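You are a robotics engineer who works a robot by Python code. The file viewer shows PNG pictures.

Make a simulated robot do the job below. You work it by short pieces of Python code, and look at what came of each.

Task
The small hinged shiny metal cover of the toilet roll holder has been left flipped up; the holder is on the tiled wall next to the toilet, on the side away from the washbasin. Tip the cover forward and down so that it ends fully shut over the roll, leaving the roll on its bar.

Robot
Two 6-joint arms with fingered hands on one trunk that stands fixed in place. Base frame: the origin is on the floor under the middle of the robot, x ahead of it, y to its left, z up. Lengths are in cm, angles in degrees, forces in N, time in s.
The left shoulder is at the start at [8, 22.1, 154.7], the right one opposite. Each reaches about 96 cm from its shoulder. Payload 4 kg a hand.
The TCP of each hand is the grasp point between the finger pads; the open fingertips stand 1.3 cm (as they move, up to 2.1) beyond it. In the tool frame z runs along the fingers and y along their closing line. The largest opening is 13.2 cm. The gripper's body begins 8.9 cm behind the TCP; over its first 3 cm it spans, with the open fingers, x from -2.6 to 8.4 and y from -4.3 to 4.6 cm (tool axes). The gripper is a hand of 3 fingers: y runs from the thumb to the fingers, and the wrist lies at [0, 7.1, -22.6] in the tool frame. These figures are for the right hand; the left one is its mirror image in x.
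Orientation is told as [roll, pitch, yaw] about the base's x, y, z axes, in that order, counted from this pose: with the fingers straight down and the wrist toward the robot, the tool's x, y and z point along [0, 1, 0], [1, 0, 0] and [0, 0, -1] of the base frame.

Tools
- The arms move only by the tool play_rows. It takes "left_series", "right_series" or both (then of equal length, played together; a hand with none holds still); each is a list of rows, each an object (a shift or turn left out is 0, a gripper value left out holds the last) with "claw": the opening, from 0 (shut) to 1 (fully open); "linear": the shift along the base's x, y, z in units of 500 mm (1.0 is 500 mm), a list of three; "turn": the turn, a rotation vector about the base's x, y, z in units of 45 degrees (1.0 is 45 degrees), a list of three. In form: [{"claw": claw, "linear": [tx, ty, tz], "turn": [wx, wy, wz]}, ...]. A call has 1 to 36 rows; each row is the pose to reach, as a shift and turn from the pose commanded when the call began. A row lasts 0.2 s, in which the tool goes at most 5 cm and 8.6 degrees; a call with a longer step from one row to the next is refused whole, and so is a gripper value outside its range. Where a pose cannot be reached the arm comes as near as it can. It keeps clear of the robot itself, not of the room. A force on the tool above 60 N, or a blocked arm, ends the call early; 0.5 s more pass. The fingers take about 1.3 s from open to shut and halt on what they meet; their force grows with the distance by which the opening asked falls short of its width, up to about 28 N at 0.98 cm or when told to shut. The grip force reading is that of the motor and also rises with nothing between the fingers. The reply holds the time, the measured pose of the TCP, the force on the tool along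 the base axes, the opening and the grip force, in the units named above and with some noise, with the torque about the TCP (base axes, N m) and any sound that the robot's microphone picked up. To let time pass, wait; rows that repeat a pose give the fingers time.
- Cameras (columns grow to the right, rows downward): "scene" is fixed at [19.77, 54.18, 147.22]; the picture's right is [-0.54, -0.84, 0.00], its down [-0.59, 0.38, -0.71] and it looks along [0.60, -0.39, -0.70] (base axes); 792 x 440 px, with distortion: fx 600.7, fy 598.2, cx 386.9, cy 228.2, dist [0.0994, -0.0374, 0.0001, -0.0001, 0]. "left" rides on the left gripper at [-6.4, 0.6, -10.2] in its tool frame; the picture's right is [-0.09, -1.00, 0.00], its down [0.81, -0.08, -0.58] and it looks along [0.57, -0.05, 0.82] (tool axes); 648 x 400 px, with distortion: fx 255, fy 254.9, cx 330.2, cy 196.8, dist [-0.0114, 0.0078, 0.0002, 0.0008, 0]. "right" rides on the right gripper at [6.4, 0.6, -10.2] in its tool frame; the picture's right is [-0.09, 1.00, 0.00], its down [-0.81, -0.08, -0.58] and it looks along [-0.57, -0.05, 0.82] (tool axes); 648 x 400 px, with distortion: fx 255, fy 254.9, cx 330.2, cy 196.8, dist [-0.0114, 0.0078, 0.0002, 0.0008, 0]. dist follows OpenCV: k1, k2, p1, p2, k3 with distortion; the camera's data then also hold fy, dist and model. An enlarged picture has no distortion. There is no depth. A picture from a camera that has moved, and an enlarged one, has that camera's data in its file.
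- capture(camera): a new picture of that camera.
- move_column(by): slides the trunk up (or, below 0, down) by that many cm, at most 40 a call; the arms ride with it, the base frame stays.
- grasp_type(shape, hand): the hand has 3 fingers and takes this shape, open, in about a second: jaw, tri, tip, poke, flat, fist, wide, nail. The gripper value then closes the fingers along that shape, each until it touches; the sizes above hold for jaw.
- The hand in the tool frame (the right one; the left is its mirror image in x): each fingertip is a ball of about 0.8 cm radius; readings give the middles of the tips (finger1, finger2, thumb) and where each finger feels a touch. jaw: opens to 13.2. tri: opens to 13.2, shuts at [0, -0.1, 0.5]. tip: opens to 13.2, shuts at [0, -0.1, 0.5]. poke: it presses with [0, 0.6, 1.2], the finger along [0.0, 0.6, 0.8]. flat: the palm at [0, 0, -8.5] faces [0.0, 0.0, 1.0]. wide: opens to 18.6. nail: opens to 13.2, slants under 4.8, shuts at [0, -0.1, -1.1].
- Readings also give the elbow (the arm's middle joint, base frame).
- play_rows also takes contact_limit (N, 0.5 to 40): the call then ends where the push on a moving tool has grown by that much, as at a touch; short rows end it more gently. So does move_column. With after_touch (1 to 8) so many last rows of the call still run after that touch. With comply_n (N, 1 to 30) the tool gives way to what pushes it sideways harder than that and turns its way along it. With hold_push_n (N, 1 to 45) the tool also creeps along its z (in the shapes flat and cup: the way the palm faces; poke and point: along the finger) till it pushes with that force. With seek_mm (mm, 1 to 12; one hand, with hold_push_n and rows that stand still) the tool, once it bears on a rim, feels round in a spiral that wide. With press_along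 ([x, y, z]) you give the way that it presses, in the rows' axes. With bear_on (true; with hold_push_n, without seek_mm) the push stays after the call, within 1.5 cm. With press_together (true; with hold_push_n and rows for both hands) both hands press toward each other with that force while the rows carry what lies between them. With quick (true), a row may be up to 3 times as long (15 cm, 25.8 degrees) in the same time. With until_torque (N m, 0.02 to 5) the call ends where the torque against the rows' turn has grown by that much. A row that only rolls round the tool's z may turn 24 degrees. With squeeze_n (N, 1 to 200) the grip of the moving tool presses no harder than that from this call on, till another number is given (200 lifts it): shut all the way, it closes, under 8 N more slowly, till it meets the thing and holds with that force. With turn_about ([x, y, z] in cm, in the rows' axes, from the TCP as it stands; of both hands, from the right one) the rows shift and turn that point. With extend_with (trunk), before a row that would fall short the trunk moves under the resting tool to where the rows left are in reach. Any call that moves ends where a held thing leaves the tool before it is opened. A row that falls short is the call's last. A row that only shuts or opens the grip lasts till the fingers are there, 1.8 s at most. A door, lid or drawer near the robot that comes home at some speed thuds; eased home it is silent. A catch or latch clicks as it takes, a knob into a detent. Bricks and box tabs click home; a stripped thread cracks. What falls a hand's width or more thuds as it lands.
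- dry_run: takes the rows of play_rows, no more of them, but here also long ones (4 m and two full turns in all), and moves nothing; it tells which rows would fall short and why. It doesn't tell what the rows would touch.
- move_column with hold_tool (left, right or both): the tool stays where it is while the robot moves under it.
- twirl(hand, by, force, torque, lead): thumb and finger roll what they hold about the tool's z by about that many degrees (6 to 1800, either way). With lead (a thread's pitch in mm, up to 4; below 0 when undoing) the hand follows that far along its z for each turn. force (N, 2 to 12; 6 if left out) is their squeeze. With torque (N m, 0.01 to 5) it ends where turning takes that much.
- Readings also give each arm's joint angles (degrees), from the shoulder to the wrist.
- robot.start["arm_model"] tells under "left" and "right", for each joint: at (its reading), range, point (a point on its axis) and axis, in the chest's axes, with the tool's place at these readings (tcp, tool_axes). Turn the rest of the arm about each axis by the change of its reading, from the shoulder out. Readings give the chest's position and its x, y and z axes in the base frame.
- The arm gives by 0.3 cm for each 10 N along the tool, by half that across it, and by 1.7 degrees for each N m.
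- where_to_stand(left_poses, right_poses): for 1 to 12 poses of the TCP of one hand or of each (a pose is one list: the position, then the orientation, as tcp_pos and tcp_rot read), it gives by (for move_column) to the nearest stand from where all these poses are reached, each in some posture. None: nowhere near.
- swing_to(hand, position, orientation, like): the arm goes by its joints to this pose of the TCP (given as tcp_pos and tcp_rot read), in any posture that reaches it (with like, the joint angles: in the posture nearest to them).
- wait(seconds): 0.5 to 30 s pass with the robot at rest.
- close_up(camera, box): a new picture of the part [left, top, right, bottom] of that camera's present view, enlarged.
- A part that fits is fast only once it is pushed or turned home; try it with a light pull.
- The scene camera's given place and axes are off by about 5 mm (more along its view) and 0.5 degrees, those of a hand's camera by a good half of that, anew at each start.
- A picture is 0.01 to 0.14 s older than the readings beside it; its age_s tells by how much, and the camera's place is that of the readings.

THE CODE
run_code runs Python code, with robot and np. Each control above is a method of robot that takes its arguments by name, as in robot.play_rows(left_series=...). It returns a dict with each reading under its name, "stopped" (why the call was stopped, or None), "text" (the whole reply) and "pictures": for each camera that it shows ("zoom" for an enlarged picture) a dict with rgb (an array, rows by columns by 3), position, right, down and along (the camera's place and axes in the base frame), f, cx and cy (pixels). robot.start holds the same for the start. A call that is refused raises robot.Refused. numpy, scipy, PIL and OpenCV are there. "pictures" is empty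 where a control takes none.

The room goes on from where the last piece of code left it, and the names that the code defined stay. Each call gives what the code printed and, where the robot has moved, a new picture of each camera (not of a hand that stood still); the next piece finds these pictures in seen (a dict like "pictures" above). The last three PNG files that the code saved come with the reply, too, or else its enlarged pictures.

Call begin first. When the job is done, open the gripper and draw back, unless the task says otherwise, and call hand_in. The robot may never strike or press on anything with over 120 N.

Request:
begin()

```text
The code runs in /workdir/runs/start0.
clock: 0.0
left_tcp_pos: [68.47, 44.34, 102.01]
left_tcp_rot: [10.5, -26.8, -2.5]
left_ft_force: [-0.3, 0.3, 0.0]
left_wrist_torque: [0.01, -0.04, -0.03]
left_grip_width: 13.17
left_grasp_force: 0.1
left_shape: jaw
left_fingertips: [[-1.17, 7.41, 0.49], [1.22, 7.35, 0.42], [0.02, -7.51, 0.39]]
left_joint angles: [17.4, 37.8, 0.0, 53.5, -12.7, -101.5, -15.5]
left_elbow: [32.88, 29.69, 127.39]
right_tcp_pos: [63.19, 1.56, 106.79]
right_tcp_rot: [0.0, -0.1, 0.0]
right_ft_force: [-0.6, 0.4, 0.2]
right_wrist_torque: [-0.01, -0.03, -0.01]
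right_grip_width: 13.16
right_grasp_force: 0.1
right_shape: jaw
right_fingertips: [[1.25, 7.47, 0.5], [-1.19, 7.38, 0.46], [-0.06, -7.49, 0.37]]
right_joint angles: [-20.3, 62.1, 0.0, 14.3, 14.3, -114.1, 21.7]
right_elbow: [40.82, -10.17, 140.66]
trunk travel left (down, up): [-79.9, 4.1]
chest position: [-1.13, 0.2, 154.77]
chest axes: [[1.0, 0.0, 0.0066], [0.0, 1.0, -0.0017], [-0.0066, 0.0017, 1.0]]
at 0 s; pictures: scene, right, left
```

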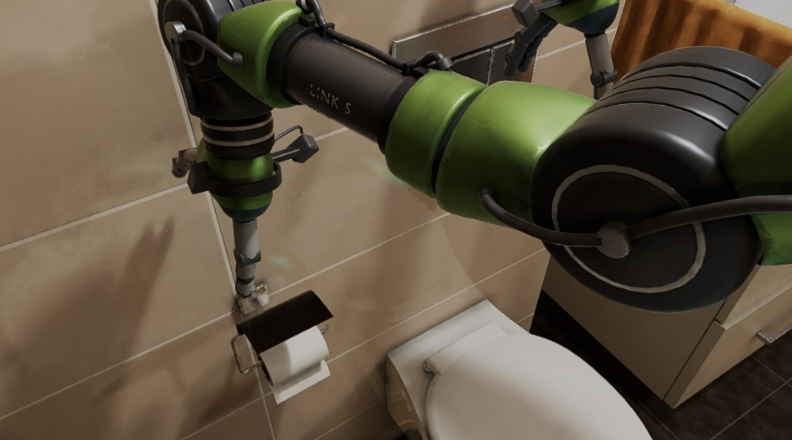

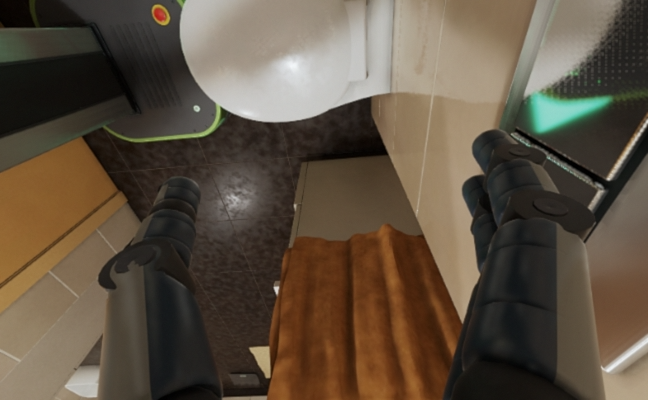

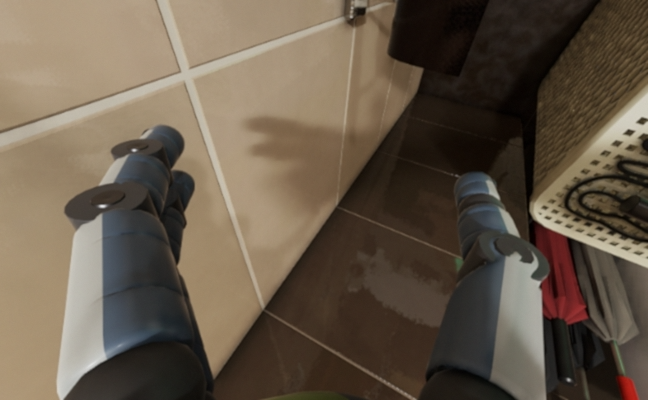

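```python
print(robot.start.keys())
print(robot.start["arm_model"])
for k,v in robot.start["pictures"].items():
    print(k, {a:b for a,b in v.items() if a!='rgb'})
r=robot.close_up(camera="scene", box=[200,260,360,420])
print(r["text"])
```

```text
dict_keys(['stopped', 'text', 'clock', 'left_tcp_pos', 'left_tcp_rot', 'left_ft_force', 'left_wrist_torque', 'left_grip_width', 'left_grasp_force', 'left_shape', 'left_fingertips', 'left_joint angles', 'left_elbow', 'right_tcp_pos', 'right_tcp_rot', 'right_ft_force', 'right_wrist_torque', 'right_grip_width', 'right_grasp_force', 'right_shape', 'right_fingertips', 'right_joint angles', 'right_elbow', 'trunk travel left (down, up)', 'chest position', 'chest axes', 'pictures', 'arm_model'])
{'left': {'at': [17.45, 37.83, 0.0, 53.49, -12.67, -101.49, -15.54], 'range': [[-107.0, 107.0], [-66.0, 124.0], [0.0, 0.0], [2.0, 147.0], [-164.0, 164.0], [-115.0, 115.0], [-172.0, 172.0]], 'point': [[9.09, 21.81, 10.2], [9.02, 21.83, -0.16], [15.55, 23.91, -9.09], [33.64, 29.67, -27.61], [44.14, 32.98, -31.21], [66.32, 39.95, -30.81], [64.64, 41.02, -37.52]], 'axis': [[0.0066, -0.0017, 1.0], [0.2998, -0.954, -0.0036], [0.0, 0.0, 0.0], [0.2998, -0.954, -0.0036], [-0.9539, -0.2997, -0.0172], [0.2959, -0.9289, -0.2227], [0.2398, -0.1535, 0.9586]], 'slides': [False, False, False, False, False, False, False], 'tcp': [69.9, 43.99, -53.83], 'tool_axes': [[-0.0373, 0.9852, 0.167], [0.8973, -0.0406, 0.4396], [0.4399, 0.1663, -0.8825]]}, 'right': {'at': [-20.31, 62.1, 0.0, 14.25, 14.27, -114.11, 21.67], 'range': [[-107.0, 107.0], [-66.0, 124.0], [0.0, 0.0], [2.0, 147.0], [-164.0, 164.0], [-115.0, 115.0], [-172.0, 172.0]], 'point': [[9.09, -22.36, 10.13], [9.02, -22.34, -0.24], [18.31, -18.88, -5.55], [41.68, -10.2, -14.62], [50.77, -6.81, -20.95], [71.93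, 1.04, -26.56], [67.37, 1.06, -31.87]], 'axis': [[-0.0066, 0.0017, -1.0], [0.347, -0.9379, -0.0038], [0.0, 0.0, 0.0], [0.347, -0.9379, -0.0038], [0.9098, 0.3376, -0.2413], [0.2802, -0.9287, -0.2429], [-0.6511, 0.0021, -0.759]], 'slides': [False, False, False, False, False, False, False], 'tcp': [64.61, 1.11, -49.04], 'tool_axes': [[0.0001, 1.0, 0.0027], [0.9999, -0.0001, -0.0109], [-0.0109, 0.0027, -0.9999]]}}
scene {'position': array([ 19.77,  54.18, 147.22]), 'right': array([-0.5433, -0.8396,  0.    ]), 'down': array([-0.5873,  0.38  , -0.7146]), 'along': array([ 0.6   , -0.3882, -0.6995]), 'f': 600.7, 'cx': 386.9, 'cy': 228.2, 'fy': 598.2, 'dist': array([ 0.0994, -0.0374,  0.0001, -0.0001,  0.    ]), 'model': 'radial', 'age_s': 0.102}
right {'position': array([ 63.72,   7.76, 116.98]), 'right': array([ 0.9957, -0.0926,  0.002 ]), 'down': array([-0.0769, -0.8151,  0.5743]), 'along': array([-0.0515, -0.572 , -0.8186]), 'f': 255.0, 'cx': 330.2, 'cy': 196.8, 'fy': 254.9, 'dist': array([-0.0114,  0.0078,  0.0002,  0.0008,  0.    ]), 'model': 'radial', 'age_s': 0.121}
left {'position': array([ 64.63,  36.35, 109.96]), 'right': array([-0.8838, -0.0532, -0.4648]), 'down': array([-0.3597,  0.7125,  0.6024]), 'along': array([ 0.2992,  0.6996, -0.6489]), 'f': 255.0, 'cx': 330.2, 'cy': 196.8, 'fy': 254.9, 'dist': array([-0.0114,  0.0078,  0.0002,  0.0008,  0.    ]), 'model': 'radial', 'age_s': 0.112}
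2.77 times; it has an f, cx and cy of its own
at 0 s; pictures: 002_zoom.png
```

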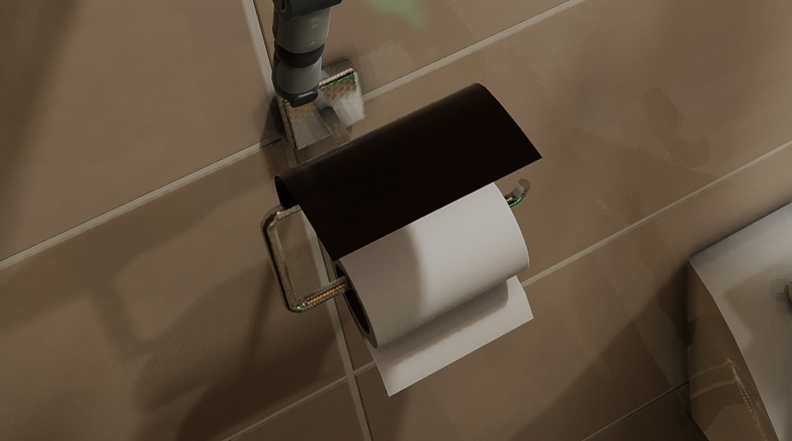

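```python
import cv2
from PIL import Image
from scipy.spatial.transform import Rotation as Rot
def ray(p,u,v):
    fy=p.get('fy',p['f'])
    if p.get('dist') is not None and np.any(p['dist']):
        K=np.array([[p['f'],0,p['cx']],[0,fy,p['cy']],[0,0,1]])
        x,y=cv2.undistortPoints(np.array([[[u,v]]],float),K,np.array(p['dist'],float))[0,0]
    else:
        x,y=(u-p['cx'])/p['f'],(v-p['cy'])/fy
    d=np.array(p['along'])+x*np.array(p['right'])+y*np.array(p['down'])
    return np.array(p['position'],float), d/np.linalg.norm(d)
def proj(p,P):
    P=np.atleast_2d(np.array(P,float))-np.array(p['position'])
    c=np.stack([P@p['right'],P@p['down'],P@p['along']],1)
    K=np.array([[p['f'],0,p['cx']],[0,p.get('fy',p['f']),p['cy']],[0,0,1]])
    d=p.get('dist'); d=np.zeros(5) if d is None else np.array(d,float)
    return cv2.projectPoints(c,np.zeros(3),np.zeros(3),K,d)[0][:,0]
def tri(rays):
    A=np.zeros((3,3));b=np.zeros(3)
    for o,d in rays:
        M=np.eye(3)-np.outer(d,d);A+=M;b+=M@o
    P=np.linalg.solve(A,b)
    return P,[round(float(np.linalg.norm(np.cross(P-o,d))),2) for o,d in rays]
def onplane(r,ax,val):
    o,d=r;return o+d*(val-o[ax])/d[ax]
z1=r["pictures"]["zoom"]
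print({a:b for a,b in z1.items() if a!='rgb'})
r=robot.close_up(camera="scene", box=[215,275,345,375])
z2=r["pictures"]["zoom"]
im=z2['rgb'].astype(float)/255
Image.fromarray((im**0.55*255).astype(np.uint8)).resize((1584,880),Image.LANCZOS).save('a.png')
S=robot.start['pictures']
for uv in [(311,290),(333,317),(237,324),(258,353)]:
    rr=ray(S['scene'],*uv);print(uv,[onplane(rr,0,x).round(1) for x in (70,75,80,85)])
# floor/wall line
for uv in [(263,308),(338,205),(418,95)]:
    print(onplane(ray(S['left'],*uv),2,0).round(1))
for uv in [(372,112),(388,152)]:
    print(onplane(ray(S['right'],*uv),2,0).round(1))
```

```text
{'position': array([ 19.77,  54.18, 147.22]), 'right': array([-0.5433, -0.8396,  0.    ]), 'down': array([-0.5873,  0.38  , -0.7146]), 'along': array([ 0.6   , -0.3882, -0.6995]), 'f': 1664.1, 'cx': 689.1, 'cy': -87.8, 'age_s': 0.102}
(311, 290) [array([70. , 34.1, 83.3]), array([75. , 32.1, 77. ]), array([80. , 30.1, 70.6]), array([85. , 28.1, 64.3])]
(333, 317) [array([70. , 31.2, 75.2]), array([75. , 28.9, 68. ]), array([80. , 26.6, 60.9]), array([85. , 24.4, 53.7])]
(237, 324) [array([70. , 44.8, 83.5]), array([75. , 43.8, 77.2]), array([80. , 42.9, 70.9]), array([85. , 42. , 64.5])]
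(258, 353) [array([70. , 43.1, 75.6]), array([75. , 42. , 68.5]), array([80. , 40.9, 61.3]), array([85. , 39.8, 54.2])]
[222.  465.8   0. ]
[109.1 159.5   0. ]
[79.1 77.8  0. ]
[ 79.6 -28.8   0. ]
[ 87.6 -49.5   0. ]
at 0 s; pictures: a.png
```

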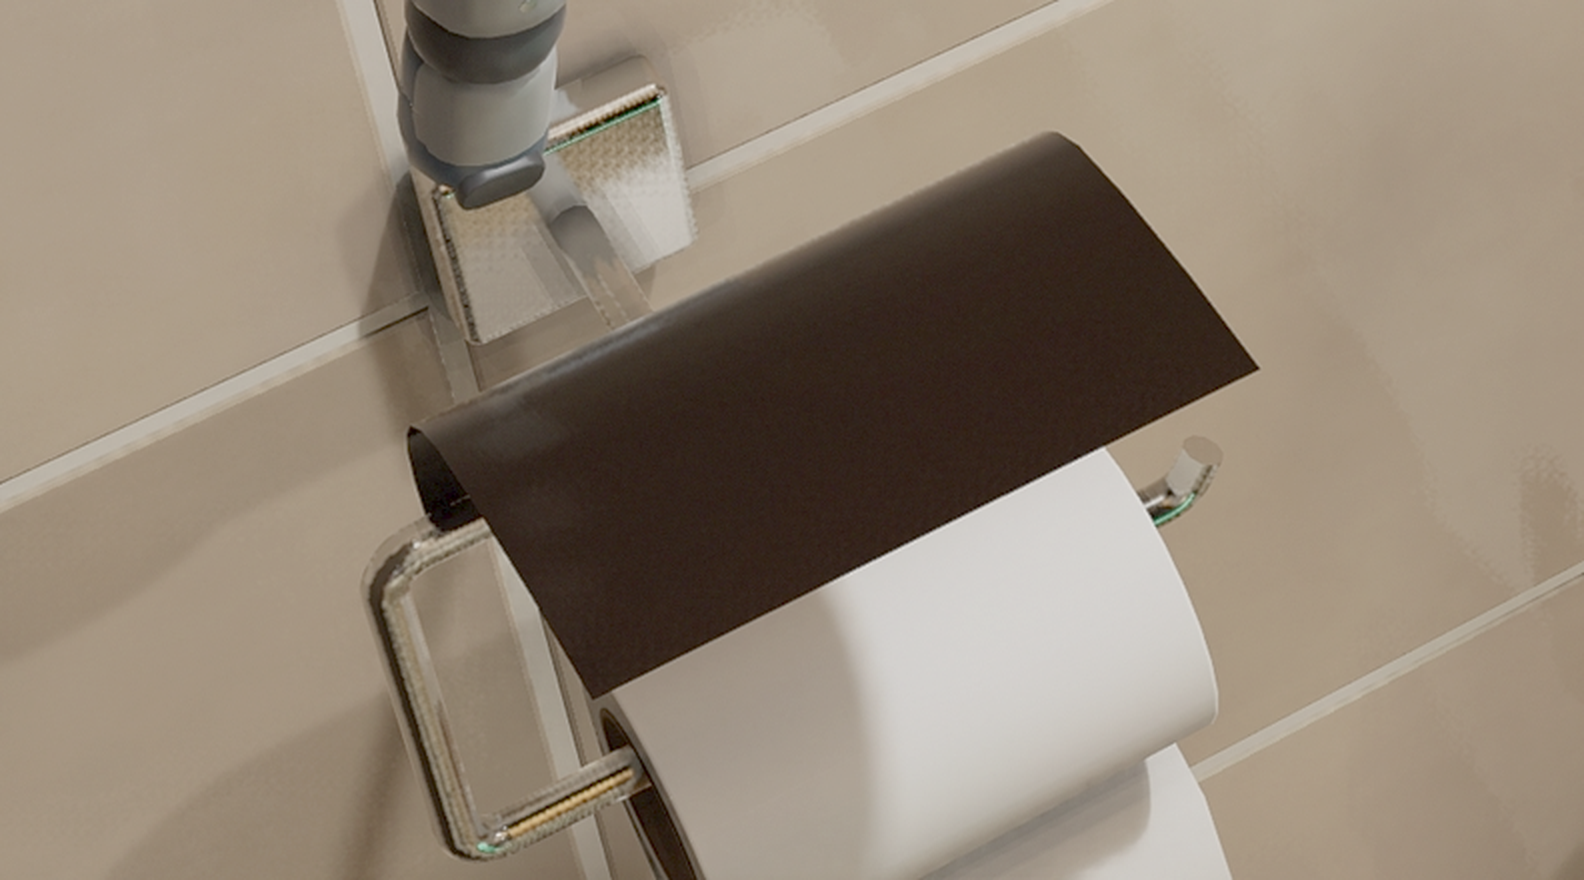

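```python
def dirz(p,a,b,z=80):
    A=onplane(ray(p,*a),2,z);B=onplane(ray(p,*b),2,z);d=B-A
    return A.round(1),B.round(1),round(np.degrees(np.arctan2(d[1],d[0])),1)
print(dirz(z2,(594/2,697/2),(1259/2,369/2)))
print(dirz(z2,(0,497/2),(1085/2,0)))
print(dirz(S['scene'],(0,249),(186,184)))
print(dirz(S['left'],(0,140),(185,74)))
print(dirz(S['left'],(185,74),(345,18)))
# vertical grout line seen by both
print(tri([ray(S['scene'],188,183),ray(S['left'],186,75)]))
for uv in [(263,308),(338,205),(418,95)]:
    print(ray(S['left'],*uv))
R0=np.array([[0,1,0],[1,0,0],[0,0,-1]],float).T
def R_of(rpy): return Rot.from_euler('xyz',rpy,degrees=True).as_matrix()@R0
def rpy_of(R): return Rot.from_matrix(R@R0.T).as_euler('xyz',degrees=True)
print(R_of([10.5,-26.8,-2.5]).T.round(3))
```

```text
(array([66.8, 43.9, 80. ]), array([66.7, 32.6, 80. ]), np.float64(-90.4))
(array([75.1, 50.1, 80. ]), array([75. , 31.3, 80. ]), np.float64(-90.3))
(array([105.1,  67.9,  80. ]), array([105.2,  39.8,  80. ]), np.float64(-89.9))
(array([316.1, 137. ,  80. ]), array([108.1,  53.5,  80. ]), np.float64(-158.1))
(array([108.1,  53.5,  80. ]), array([78.3, 41.7, 80. ]), np.float64(-158.4))
(array([82.44182775, 43.38696513, 97.79587153]), [0.13, 0.13])
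(array([ 64.63,  36.35, 109.96]), array([ 0.33444685,  0.91296624, -0.23374763]))
(array([ 64.63,  36.35, 109.96]), array([ 0.26033812,  0.72017405, -0.64309673]))
(array([ 64.63,  36.35, 109.96]), array([ 0.12238261,  0.35016349, -0.92865927]))
[[-0.039  0.986  0.163]
 [ 0.892 -0.039  0.451]
 [ 0.451  0.163 -0.878]]
at 0 s; pictures: none, as the robot has not moved
```

```python
last=robot.start
def show(r,h='left'):
    print('stopped:',r['stopped'],'| t',r.get('clock'),'| pos',r[h+'_tcp_pos'],'rot',r[h+'_tcp_rot'],'F',r[h+'_ft_force'],'T',r[h+'_wrist_torque'],'q',r[h+'_joint angles'],'elb',r[h+'_elbow'])
def rows_to(h,pos,rpy=None,step=3.0,ang=6.0,claw=None,frm=None):
    frm=frm or last
    p0=np.array(frm[h+'_tcp_pos']);Ra=R_of(frm[h+'_tcp_rot'])
    d=np.array(pos,float)-p0
    w=np.zeros(3) if rpy is None else Rot.from_matrix(R_of(rpy)@Ra.T).as_rotvec(degrees=True)
    n=int(max(1,np.ceil(np.linalg.norm(d)/step),np.ceil(np.linalg.norm(w)/ang)))
    rows=[]
    for i in range(1,n+1):
        row={'linear':list(d*i/n/50),'turn':list(w*i/n/45)}
        if claw is not None: row['claw']=claw
        rows.append(row)
    return rows
def go(h,pos,rpy=None,step=3.0,ang=6.0,claw=None,**kw):
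    global last
    rows=rows_to(h,pos,rpy,step,ang,claw)
    r=robot.play_rows(**{h+'_series':rows},**kw)
    last=r;show(r,h);return r
print(robot.dry_run(left_series=rows_to('left',[56,30,112],[0,-25,0]))['text'])
print(robot.where_to_stand(left_poses=[[72,36,74,0,-30,0],[72,36,62,0,-60,0],[72,36,62,0,-30,0]])['text'])
```

```text
left hand would fall short: row 3, 4, 5, 6, 7, 8 (row 3: joint 5 at its end (1 is at the shoulder); short by 1.3 cm and 1.0 degrees; no clear posture reaches the last pose from here; it does with the tool turned by [19.0, -21.0, 9.0] degrees about the base axes; with extend_with the robot looks for a place from which the rows are in reach)
left fingertips at the last pose, as now bent (base frame): [[63.2, 28.7, 114.4], [63.2, 31.1, 114.4], [49.6, 29.9, 108.2]]
by: None
at 0 s; pictures: scene
```

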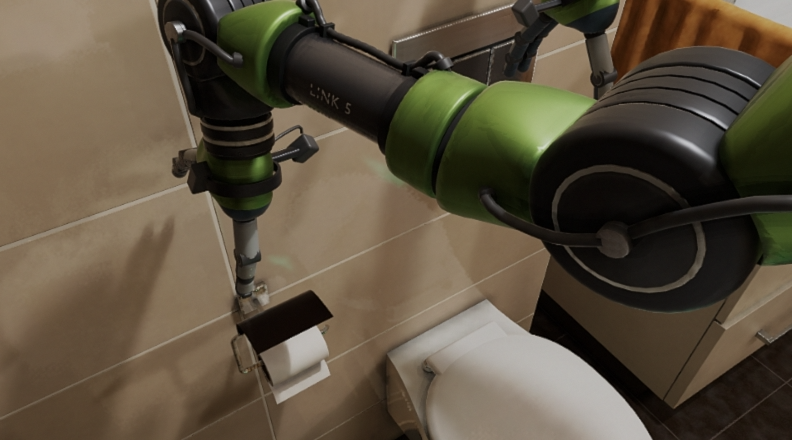

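```python
from scipy.optimize import least_squares
AM=robot.start['arm_model']
CA=np.array(robot.start['chest axes']).T
def fk(h,q,chest):
    m=AM[h];R=np.eye(3);t=np.zeros(3);pts=[]
    for i in range(7):
        a=np.array(m['axis'][i]);p=np.array(m['point'][i])
        pts.append(R@p+t)
        if np.linalg.norm(a)<.5: continue
        Ri=Rot.from_rotvec(a/np.linalg.norm(a)*np.radians(q[i]-m['at'][i])).as_matrix()
        t=R@(p-Ri@p)+t;R=R@Ri
    P=CA@(R@np.array(m['tcp'])+t)+chest
    return P,CA@R@np.array(m['tool_axes']).T,[CA@p+chest for p in pts]
def ik(h,pos,rpy,cz,q0=None):
    m=AM[h];idx=[0,1,3,4,5,6];q0=np.array(q0 if q0 is not None else last[h+'_joint angles'],float)
    ch=np.array([-1.13,0.2,cz]);Rt=R_of(rpy)
    lo=np.array([m['range'][i][0] for i in idx]);hi=np.array([m['range'][i][1] for i in idx])
    def f(x):
        q=q0.copy();q[idx]=x;P,R,_=fk(h,q,ch)
        return np.r_[P-pos,Rot.from_matrix(R@Rt.T).as_rotvec(degrees=True)*.3]
    s=least_squares(f,np.clip(q0[idx],lo+.1,hi-.1),bounds=(lo,hi))
    q=q0.copy();q[idx]=s.x
    return q.round(0),round(float(np.linalg.norm(s.fun)),2),fk(h,q,ch)[2][3].round(0)
print(fk('left',last['left_joint angles'],np.array(last['chest position']))[0])
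for cz in (154.8,135,120,105):
    for pos,rpy in [([62,30,100],[0,-40,0]),([62,25,85],[0,-45,0]),([74,36,76],[0,-45,0]),([70,36,64],[0,-45,0]),([74,36,76],[0,-65,0]),([70,36,64],[0,-65,0])]:
        print(cz,pos,rpy,*ik('left',np.array(pos),rpy,cz))
```

```text
[ 69.11443163  44.05479638 101.30098036]
154.8 [62, 30, 100] [0, -40, 0] [  10.   12.    0.   90.   -0. -101.  -10.] 0.0 [ 19.  24. 119.]
154.8 [62, 25, 85] [0, -45, 0] [  4.  12.   0.  63.   0. -70.  -4.] 0.0 [ 19.  23. 119.]
154.8 [74, 36, 76] [0, -45, 0] [ 13.  37.   0.  12.  -1. -38. -11.] 8.48 [ 33.  28. 127.]
154.8 [70, 36, 64] [0, -45, 0] [ 14.  30.   0.  12.  -3. -33.  -9.] 15.21 [ 29.  27. 124.]
154.8 [74, 36, 76] [0, -65, 0] [ 14.  34.   0.  12.   5. -24. -16.] 8.24 [ 31.  28. 126.]
154.8 [70, 36, 64] [0, -65, 0] [ 14.  28.   0.  12.   1. -23. -13.] 15.43 [ 28.  27. 123.]
135 [62, 30, 100] [0, -40, 0] [  10.   13.    0.  115.    1. -115.  -10.] 4.38 [20. 24. 99.]
135 [62, 25, 85] [0, -45, 0] [   4.    9.    0.  100.    0. -104.   -4.] 0.0 [18. 23. 98.]
135 [74, 36, 76] [0, -45, 0] [ 14.  33.   0.  49.   1. -77. -14.] 0.0 [ 31.  28. 105.]
135 [70, 36, 64] [0, -45, 0] [ 15.  41.   0.  12.   1. -47. -16.] 0.64 [ 34.  29. 109.]
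135 [74, 36, 76] [0, -65, 0] [ 16.  22.   0.  58.   8. -56. -19.] 0.0 [ 25.  27. 102.]
135 [70, 36, 64] [0, -65, 0] [ 17.  35.   0.  12.  18. -24. -32.] 0.03 [ 31.  29. 106.]
120 [62, 30, 100] [0, -40, 0] [  11.   17.    0.  128.    2. -115.   -9.] 9.73 [22. 25. 85.]
120 [62, 25, 85] [0, -45, 0] [   4.   12.    0.  117.    1. -115.   -4.] 3.07 [19. 23. 84.]
120 [74, 36, 76] [0, -45, 0] [  14.   32.    0.   76.    1. -103.  -14.] 0.0 [30. 28. 90.]
120 [70, 36, 64] [0, -45, 0] [ 15.  24.   0.  69.   1. -88. -15.] 0.0 [26. 27. 87.]
120 [74, 36, 76] [0, -65, 0] [ 16.  21.   0.  86.   7. -82. -16.] 0.0 [24. 27. 86.]
120 [70, 36, 64] [0, -65, 0] [ 17.  14.   0.  75.   8. -65. -19.] 0.0 [20. 26. 84.]
105 [62, 30, 100] [0, -40, 0] [  12.   28.    0.  132.    6. -115.   -7.] 14.66 [28. 26. 73.]
105 [62, 25, 85] [0, -45, 0] [   4.   16.    0.  130.    1. -115.   -3.] 8.41 [22. 23. 70.]
105 [74, 36, 76] [0, -45, 0] [  14.   37.    0.   90.    2. -115.  -14.] 2.4 [33. 28. 77.]
105 [70, 36, 64] [0, -45, 0] [  15.   27.    0.   89.    1. -111.  -15.] 0.0 [28. 27. 73.]
105 [74, 36, 76] [0, -65, 0] [  16.   29.    0.   99.    7. -104.  -13.] 0.0 [28. 28. 74.]
105 [70, 36, 64] [0, -65, 0] [ 17.  16.   0.  98.   7. -89. -16.] 0.0 [21. 26. 70.]
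at 0 s; pictures: none, as the robot has not moved
```

```python
t=robot.dry_run(left_series=rows_to('left',[61,28,108],[0,-55,0]))['text'];print(t)
if 'short' not in t.split('\n')[0] or 'no row' in t:
    go('left',[61,28,108],[0,-55,0])
```

```text
every row is in reach
left fingertips at the last pose, as now bent (base frame): [[65.9, 26.7, 113.5], [65.9, 29.1, 113.5], [57.3, 27.9, 101.3]]
stopped: None | t 3.1 | pos [61.49, 27.77, 107.7] rot [-0.3, -54.8, 0.3] F [0.5, -0.1, 0.0] T [0.0, -0.01, 0.0] q [8.0, 4.9, 0.0, 105.4, 2.0, -95.8, -7.3] elb [14.92, 22.95, 117.72]
at 3 s; pictures: scene, left
```

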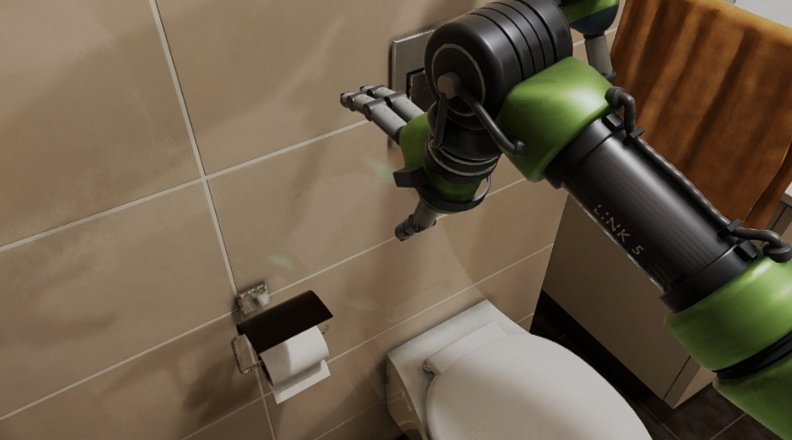

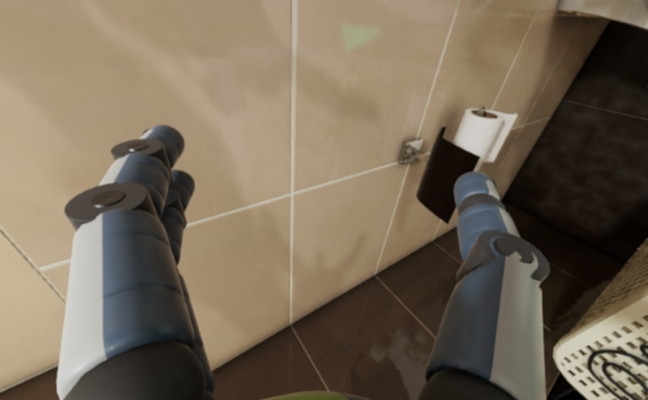

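```python
def zoom(cam,box,name,g=0.6):
    r=robot.close_up(camera=cam,box=box);p=r['pictures']['zoom']
    im=p['rgb'].astype(float)/255
    Image.fromarray((im**g*255).astype(np.uint8)).save(name)
    return p
L1=zoom('left',[370,90,550,240],'l1.png')
r=robot.move_column(by=-24);last=r;show(r);show(r,'right')
```

```text
stopped: None | t 6.5 | pos [61.42, 27.89, 83.67] rot [-0.3, -54.8, 0.3] F [0.3, 0.0, 0.6] T [0.01, 0.01, -0.03] q [8.0, 4.6, 0.0, 105.6, 2.0, -95.8, -7.3] elb [14.98, 23.03, 93.7]
stopped: None | t 6.5 | pos [63.11, 1.4, 82.83] rot [0.0, -0.3, -0.1] F [-0.1, 0.2, 0.4] T [0.03, -0.04, 0.0] q [-20.4, 62.8, 0.0, 12.6, 14.2, -113.0, 21.6] elb [41.02, -9.94, 117.1]
at 7 s; pictures: scene, right, left, l1.png
```

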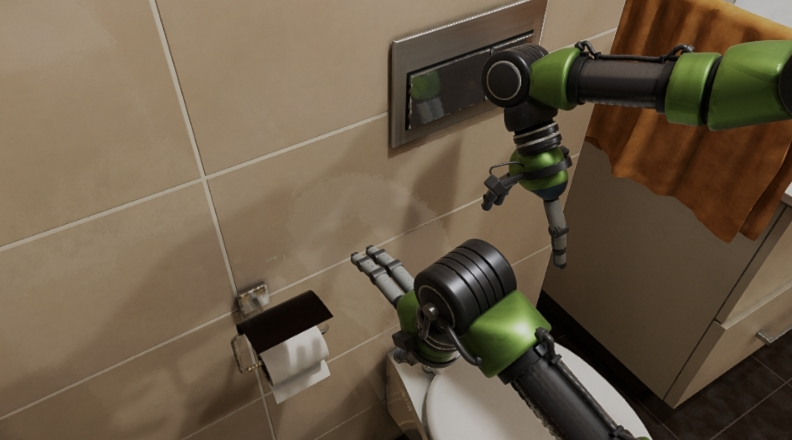

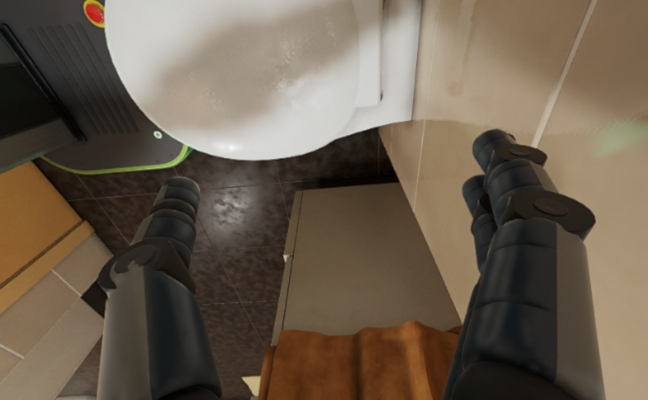

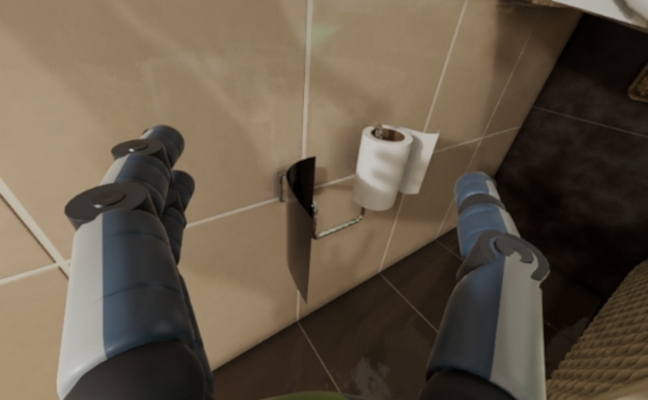

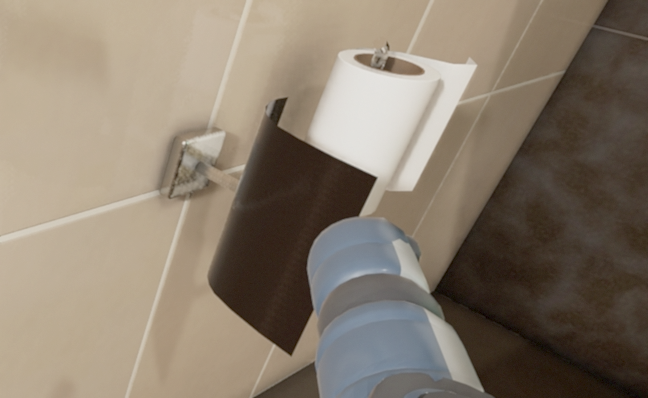

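```python
def zoom(cam,box,name,g=0.6,s=2):
    r=robot.close_up(camera=cam,box=box);p=r['pictures']['zoom']
    im=p['rgb'].astype(float)/255
    I=Image.fromarray((im**g*255).astype(np.uint8));I.resize((I.width*s,I.height*s),Image.LANCZOS).save(name)
    return p
L2=zoom('left',[200,115,520,315],'l2.png')
L2b=zoom('left',[255,145,405,245],'l2b.png')
S2=zoom('scene',[215,275,345,405],'s2.png')
```

```text
at 7 s; pictures: l2.png, l2b.png, s2.png
```

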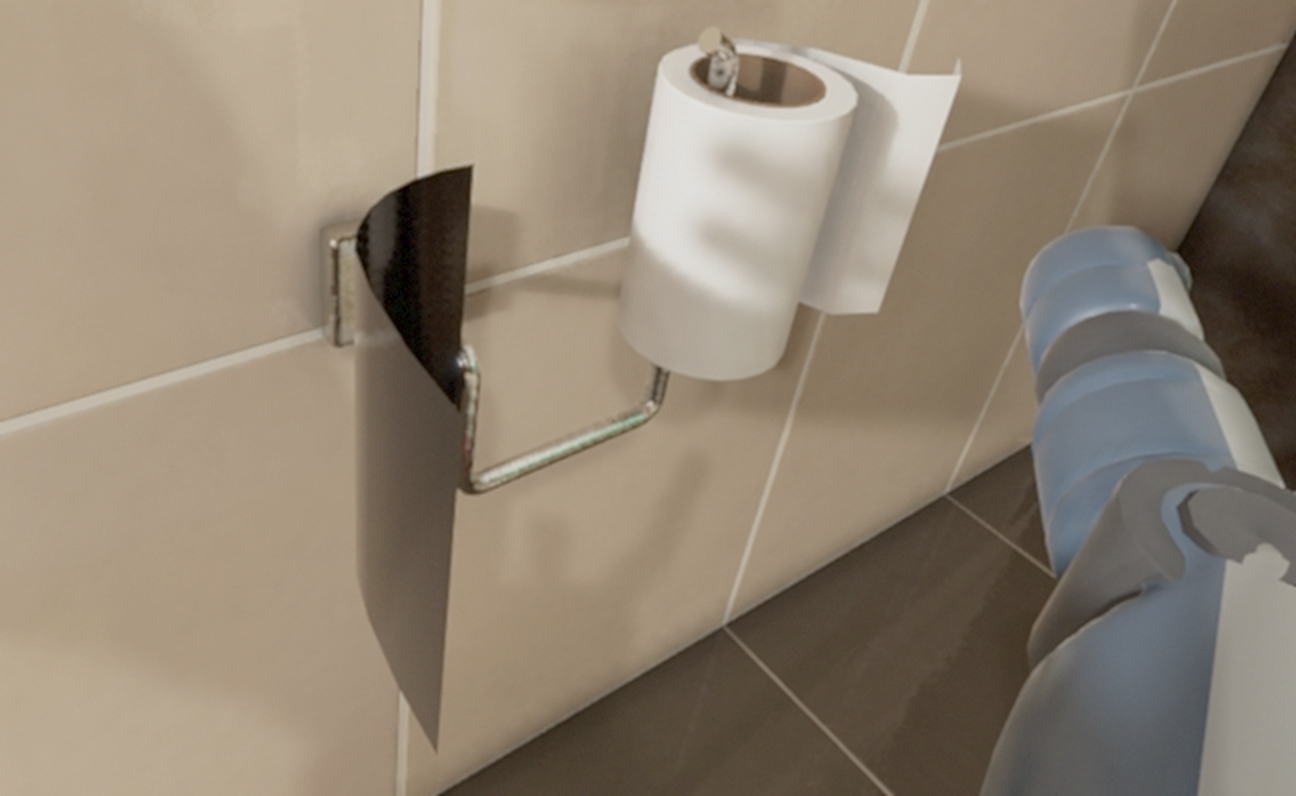

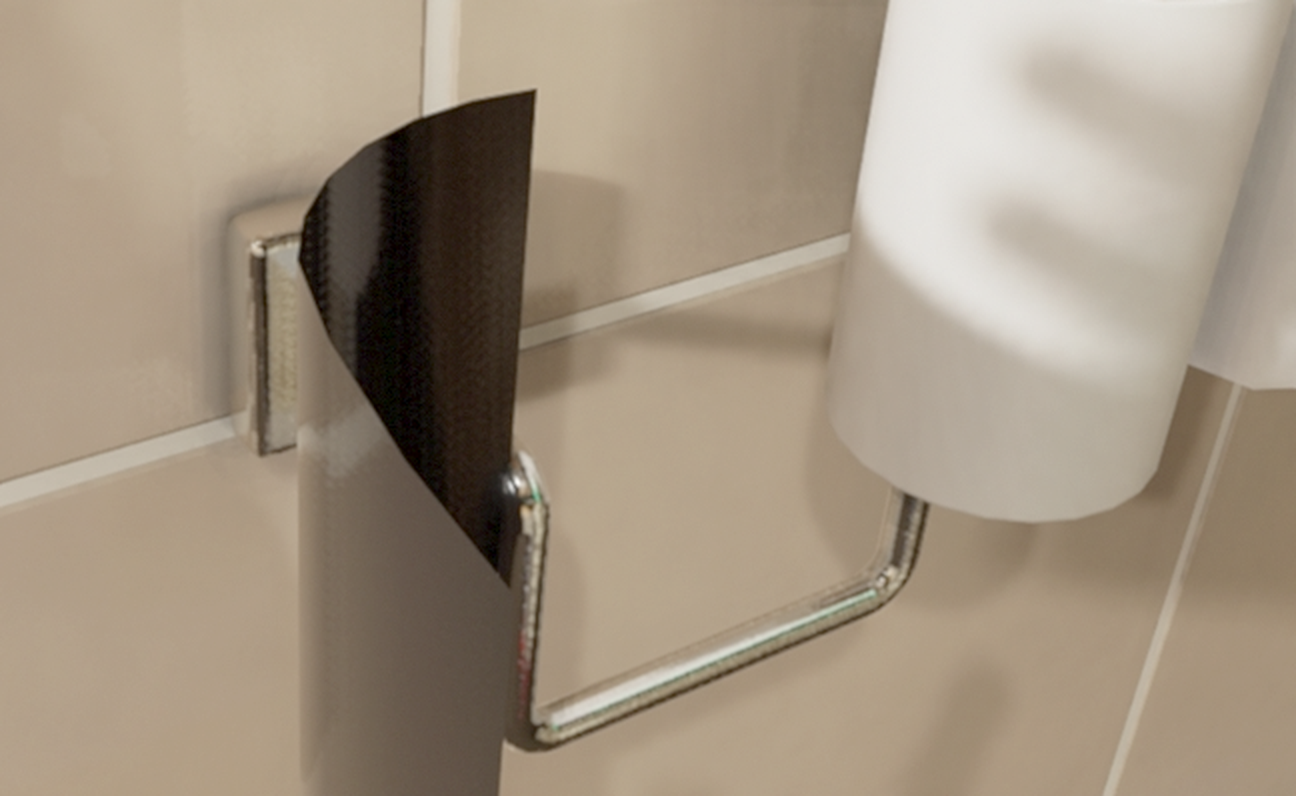

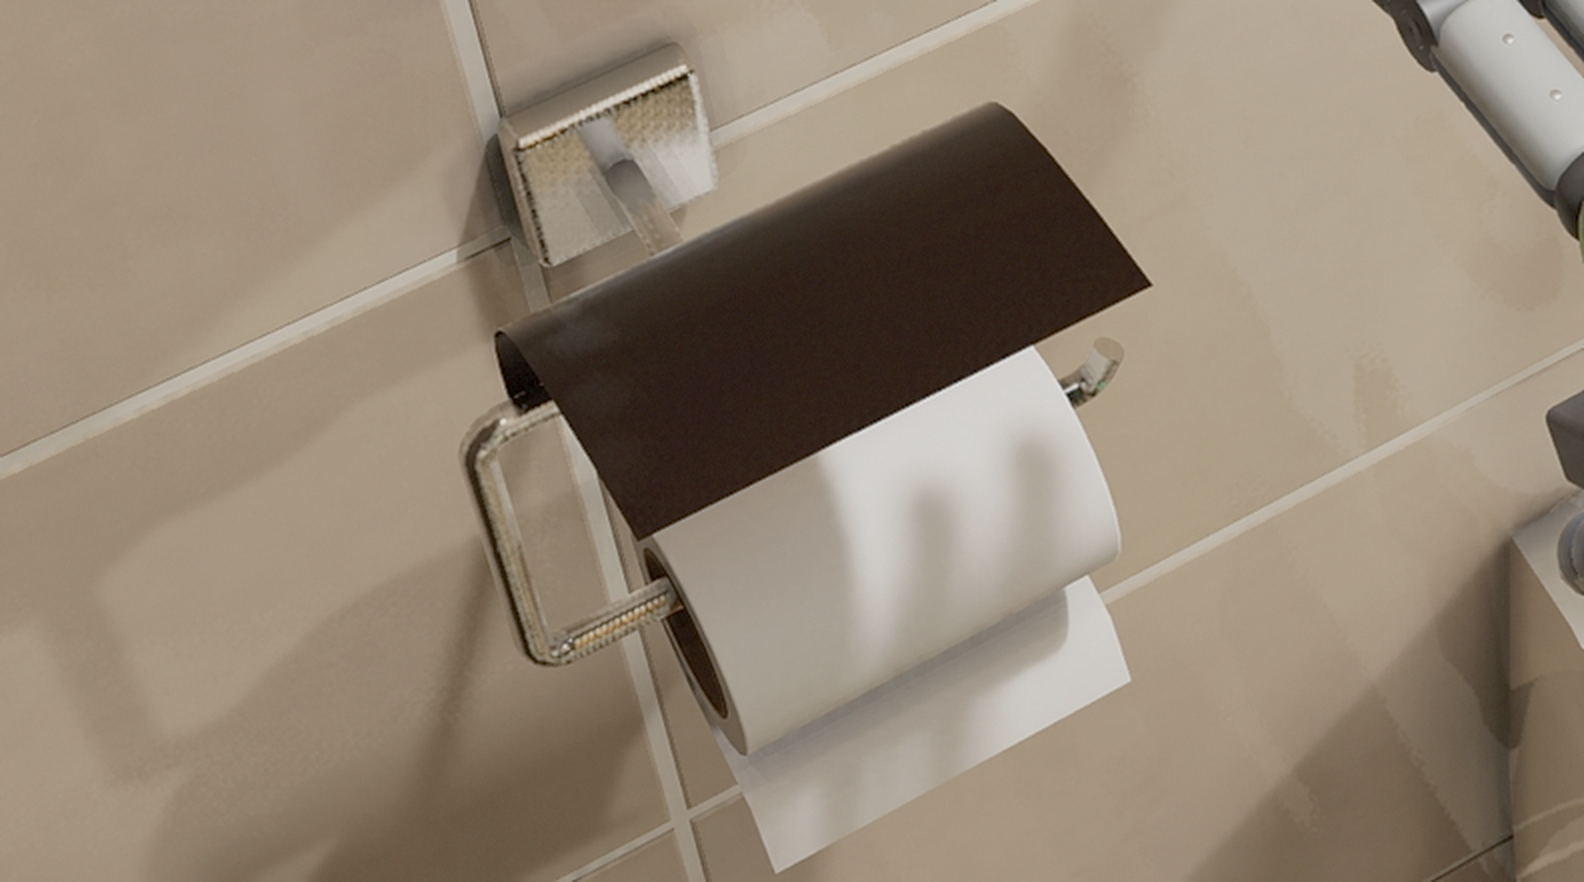

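```python
def R2(p,u,v): return ray(p,(u+.5)/2-.5,(v+.5)/2-.5)
pts={
'front -y':[R2(S2,1152,285),R2(L2,457,408),R2(L2b,511,588),ray(L1,377,177)],
'front +y':[R2(S2,640,540),R2(L2,437,754),ray(L1,291,356)],
'rear -y':[R2(L2,473,165),R2(L2b,536,89),ray(L1,287,97)],
'wire top corner':[R2(S2,482,440),R2(L2,470,484),R2(L2b,530,735)],
'wire low corner':[R2(S2,550,650),R2(L2,652,408),R2(L2b,893,585)],
'wire tip':[R2(S2,1108,350),R2(L2,710,41)],
'plate top -y':[R2(S2,692,68),R2(L2b,258,245),ray(L1,184,143)],
'paper -y':[R2(S2,1131,680),R2(L2,960,76)],
'paper +y':[R2(S2,776,873),R2(L2,877,312)],
}
P={}
for k,v in pts.items():
    P[k],e=tri(v);print(k,P[k].round(2),e)
y0=P['front -y'][1]
prof=[onplane(R2(L2b,*uv),1,y0) for uv in [(536,89),(470,101),(420,118),(365,146),(328,178),(305,215),(299,258),(312,300),(335,345),(400,450),(511,588)]]
print(np.array(prof).round(2))
for yy in (31,32,33):
  print(yy,[onplane(R2(L2,*uv),1,yy)[[0,2]].round(1) for uv in [(658,68),(700,44),(760,42),(830,65),(857,97),(800,121),(720,110),(758,80)]])
print('wire bend', [onplane(R2(L2b,525,470),1,yy).round(1) for yy in (35,36,37,38)])
```

```text
front -y [65.27 33.36 81.96] [0.1, 0.04, 0.12, 0.1]
front +y [65.28 44.29 81.94] [0.08, 0.12, 0.06]
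rear -y [74.05 33.61 76.03] [0.05, 0.04, 0.08]
wire top corner [73.45 45.15 75.78] [0.24, 0.1, 0.16]
wire low corner [73.37 45.03 67.85] [0.21, 0.11, 0.14]
wire tip [73.35 30.86 68.74] [0.09, 0.09]
plate top -y [78.45 37.8  78.23] [0.18, 0.21, 0.1]
paper -y [70.83 32.36 59.35] [0.02, 0.02]
paper +y [70.96 41.92 59.06] [0.03, 0.03]
[[73.55 33.36 76.34]
 [73.61 33.36 77.31]
 [73.46 33.36 78.13]
 [73.1  33.36 79.11]
 [72.57 33.36 79.89]
 [71.91 33.36 80.54]
 [71.09 33.36 81.03]
 [70.25 33.36 81.3 ]
 [69.36 33.36 81.49]
 [67.43 33.36 81.79]
 [65.14 33.36 81.92]]
31 [array([72.4, 71.4]), array([73.4, 68.9]), array([72.9, 67. ]), array([70.8, 66.3]), array([68.8, 67.5]), array([68.3, 70.3]), array([69.6, 71.7]), array([70.7, 69.3])]
32 [array([74.4, 69.4]), array([75.5, 66.7]), array([74.9, 64.6]), array([72.6, 63.9]), array([70.4, 65.2]), array([69.9, 68.2]), array([71.3, 69.9]), array([72.5, 67.1])]
33 [array([76.4, 67.5]), array([77.6, 64.5]), array([77. , 62.2]), array([74.4, 61.4]), array([72. , 62.8]), array([71.4, 66.2]), array([73., 68.]), array([74.3, 65. ])]
wire bend [array([68.4, 35. , 79.6]), array([69.5, 36. , 78.9]), array([70.6, 37. , 78.1]), array([71.7, 38. , 77.4])]
at 7 s; pictures: none, as the robot has not moved
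```

```python
print(robot.dry_run(left_series=rows_to('left',[59,36,90],[0,-55,0]))['text'])
go('left',[59,36,90],[0,-55,0])
r=robot.grasp_type(shape='poke',hand='left');last=r;print(r['text'])
```

```text
every row is in reach
left fingertips at the last pose, as now bent (base frame): [[63.7, 34.7, 95.8], [63.7, 37.1, 95.8], [55.1, 36.0, 83.6]]
stopped: None | t 7.8 | pos [58.95, 35.84, 89.8] rot [0.2, -55.4, -0.2] F [-0.5, 0.3, 0.0] T [0.02, 0.0, -0.01] q [20.0, 7.0, 0.0, 113.4, 5.1, -106.2, -18.0] elb [15.76, 24.77, 93.85]
clock: 9.4
left_tcp_pos: [58.96, 35.81, 89.79]
left_tcp_rot: [0.3, -55.4, -0.2]
left_ft_force: [-0.3, 0.1, -0.1]
left_wrist_torque: [0.0, -0.01, 0.0]
left_grip_width: 0.0
left_grasp_force: 0.1
left_shape: poke
left_fingertips: [[-1.3, 1.45, -1.96], [1.15, 1.45, -1.98], [0.02, 2.71, -1.06]]
left_joint angles: [20.0, 7.0, 0.0, 113.4, 5.0, -106.1, -17.9]
left_elbow: [15.76, 24.77, 93.85]
right_tcp_pos: [63.19, 1.5, 82.84]
right_tcp_rot: [-0.1, -0.3, -0.1]
right_ft_force: [-0.5, -0.4, 0.3]
right_wrist_torque: [0.0, -0.03, -0.02]
right_grip_width: 13.16
right_grasp_force: 0.1
right_shape: jaw
right_fingertips: [[1.25, 7.47, 0.5], [-1.19, 7.38, 0.46], [-0.06, -7.49, 0.37]]
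right_joint angles: [-20.3, 63.2, 0.0, 11.8, 14.2, -112.7, 21.5]
right_elbow: [41.06, -9.71, 117.29]
trunk travel left (down, up): [-55.9, 28.1]
chest position: [-0.99, 0.12, 130.8]
chest axes: [[1.0, 0.0, 0.0077], [0.0, 1.0, -0.0014], [-0.0077, 0.0014, 1.0]]
at 9 s; pictures: scene, left
```

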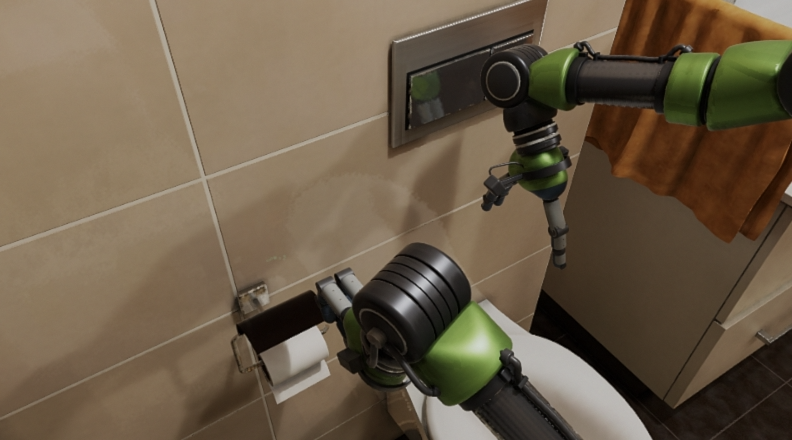

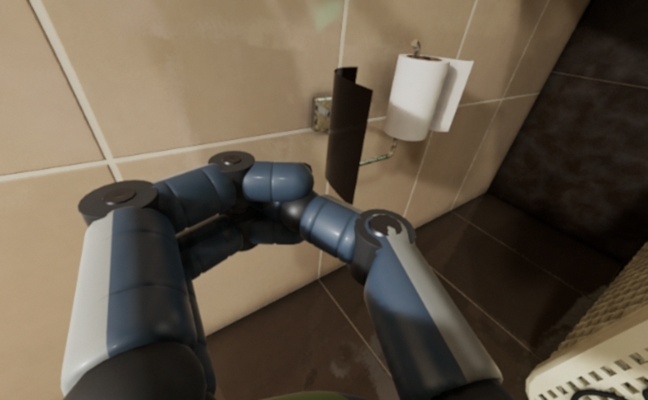

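```python
r=robot.wait(seconds=1.0);last=r
print({k:v for k,v in r.items() if k.startswith('left')})
```

```text
{'left_tcp_pos': [58.97, 35.81, 89.79], 'left_tcp_rot': [0.3, -55.4, -0.2], 'left_ft_force': [0.3, 0.3, -0.4], 'left_mean force': [0.1, -0.07, 0.05], 'left_wrist_torque': [-0.01, -0.05, -0.02], 'left_grip_width': 0.0, 'left_grasp_force': 0.1, 'left_shape': 'poke', 'left_fingertips': [[-1.2, 1.35, -2.16], [1.2, 1.4, -2.18], [0.03, 2.66, -1.28]], 'left_joint angles': [20.0, 7.0, 0.0, 113.4, 5.0, -106.1, -17.9], 'left_elbow': [15.76, 24.77, 93.85]}
at 10 s; pictures: scene
```

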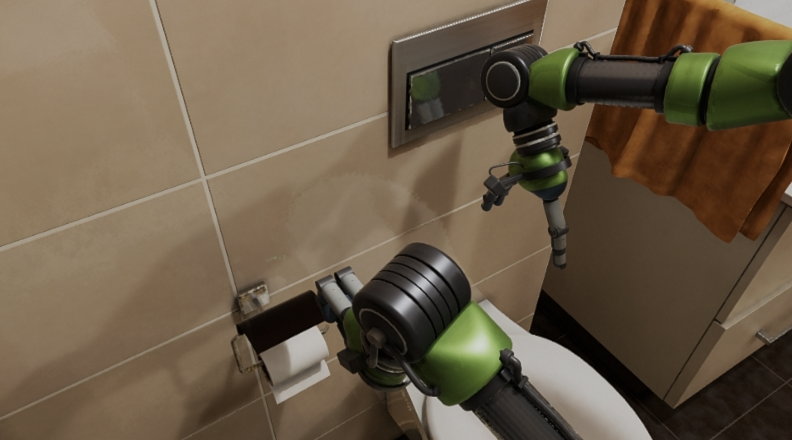

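```python
r=robot.grasp_type(shape='jaw',hand='left');last=r;print(r['left_fingertips'],r['left_grip_width'])
r=robot.play_rows(left_series=[{'claw':0.02}]*3,squeeze_n=5);last=r
print({k:v for k,v in r.items() if k.startswith('left')})
```

```text
[[-1.17, 6.87, 0.7], [1.19, 6.81, 0.69], [-0.02, -6.71, 0.68]] 12.96
{'left_tcp_pos': [58.97, 35.81, 89.78], 'left_tcp_rot': [0.3, -55.4, -0.2], 'left_ft_force': [-0.9, -0.2, -0.5], 'left_mean force': [-0.05, 0.05, 0.11], 'left_wrist_torque': [-0.03, 0.02, -0.02], 'left_grip_width': 0.42, 'left_grasp_force': 0.0, 'left_shape': 'jaw', 'left_fingertips': [[-1.21, 0.93, 0.46], [1.24, 0.96, 0.48], [-0.01, -1.0, 0.24]], 'left_joint angles': [20.0, 7.0, 0.0, 113.4, 5.0, -106.1, -17.9], 'left_elbow': [15.76, 24.77, 93.85], "left joints allow a turn about the tool's z of": [140.0, -190.0]}
at 17 s; pictures: scene, left
```

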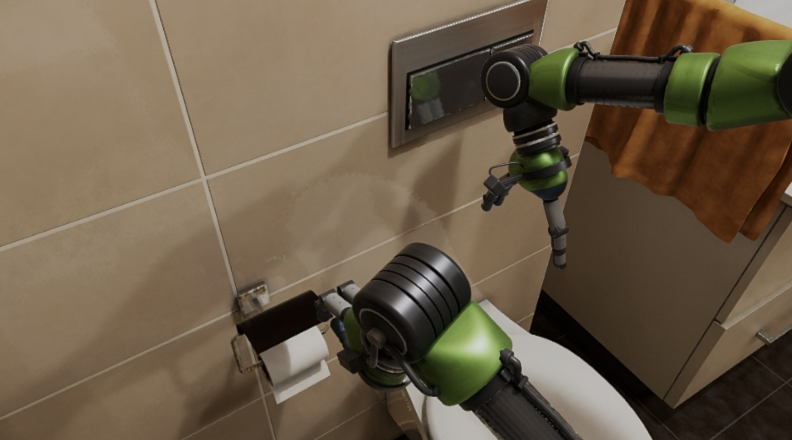

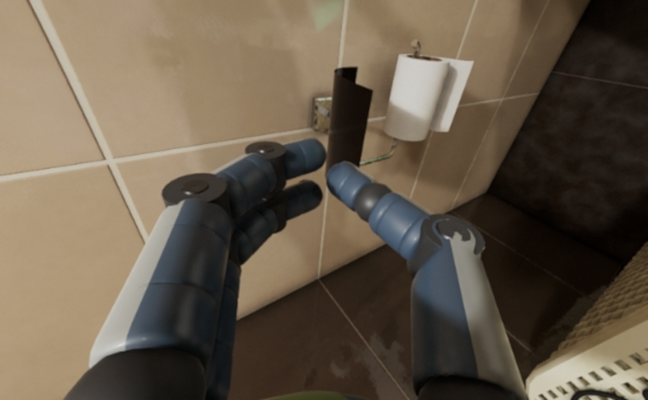

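```python
H=np.array([73.7,76.0]);YC=38.8
tips=np.array(last['left_fingertips'])
def rot2(v,th):
    a=np.radians(th);return np.array([v[0]*np.cos(a)-v[1]*np.sin(a),v[0]*np.sin(a)+v[1]*np.cos(a)])
N0=np.array([0.1,0.995]);T0=np.array([-0.995,0.1]);DN=5.1
def pose(th,gap=0.0,tt=6.8):
    pitch=-42-28*np.clip(th,0,110)/105
    R=R_of([0,pitch,0]);n=rot2(N0,th);t=rot2(T0,th)
    b=(tips@R.T)[:,[0,2]]
    dn=(b@n).min();dt=b[2]@t
    p=H+n*(DN+0.8+gap-dn)+t*(tt-dt)
    return np.array([p[0],YC,p[1]]),[0,pitch,0]
for th in range(0,111,15):
    p,o=pose(th);print(th,p.round(1),round(o[1]),*ik('left',p,o,130.8))
p,o=pose(0,gap=2.5)
t=robot.dry_run(left_series=rows_to('left',p,o))['text'];print(t)
if t.startswith('every'): go('left',p,o,step=1.5,ang=3,contact_limit=4)
```

```text
0 [68.1 38.8 83.4] -42 [  18.   25.    0.   82.    1. -105.  -18.] 0.0 [26. 28. 98.]
15 [66.6 38.8 81.6] -46 [  20.   20.    0.   86.    2. -100.  -19.] 0.0 [23. 27. 97.]
30 [65.5 38.8 79.5] -50 [ 20.  16.   0.  87.   3. -93. -20.] 0.0 [21. 27. 96.]
45 [65.1 38.8 77.2] -54 [ 21.  13.   0.  86.   5. -85. -21.] 0.0 [19. 26. 95.]
60 [65.2 38.8 75. ] -58 [ 22.  11.   0.  83.   7. -77. -22.] 0.0 [18. 26. 95.]
75 [65.6 38.8 72.9] -62 [ 22.  10.   0.  78.   9. -68. -24.] 0.0 [17. 26. 94.]
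90 [66.5 38.8 70.9] -66 [ 22.  11.   0.  72.  11. -59. -26.] 0.0 [18. 26. 95.]
105 [67.9 38.8 69.2] -70 [ 22.  13.   0.  64.  14. -50. -29.] 0.0 [19. 27. 95.]
every row is in reach
left fingertips at the last pose, as now bent (base frame): [[69.4, 37.8, 86.3], [69.4, 40.2, 86.3], [67.9, 39.0, 85.2]]
stopped: None | t 21.5 | pos [68.3, 38.77, 86.28] rot [-0.1, -41.9, -0.1] F [-1.1, 0.0, -0.5] T [0.02, 0.01, 0.0] q [18.0, 27.3, 0.0, 83.0, 0.5, -108.8, -17.9] elb [27.27, 28.25, 98.89]
at 22 s; pictures: scene, left
```

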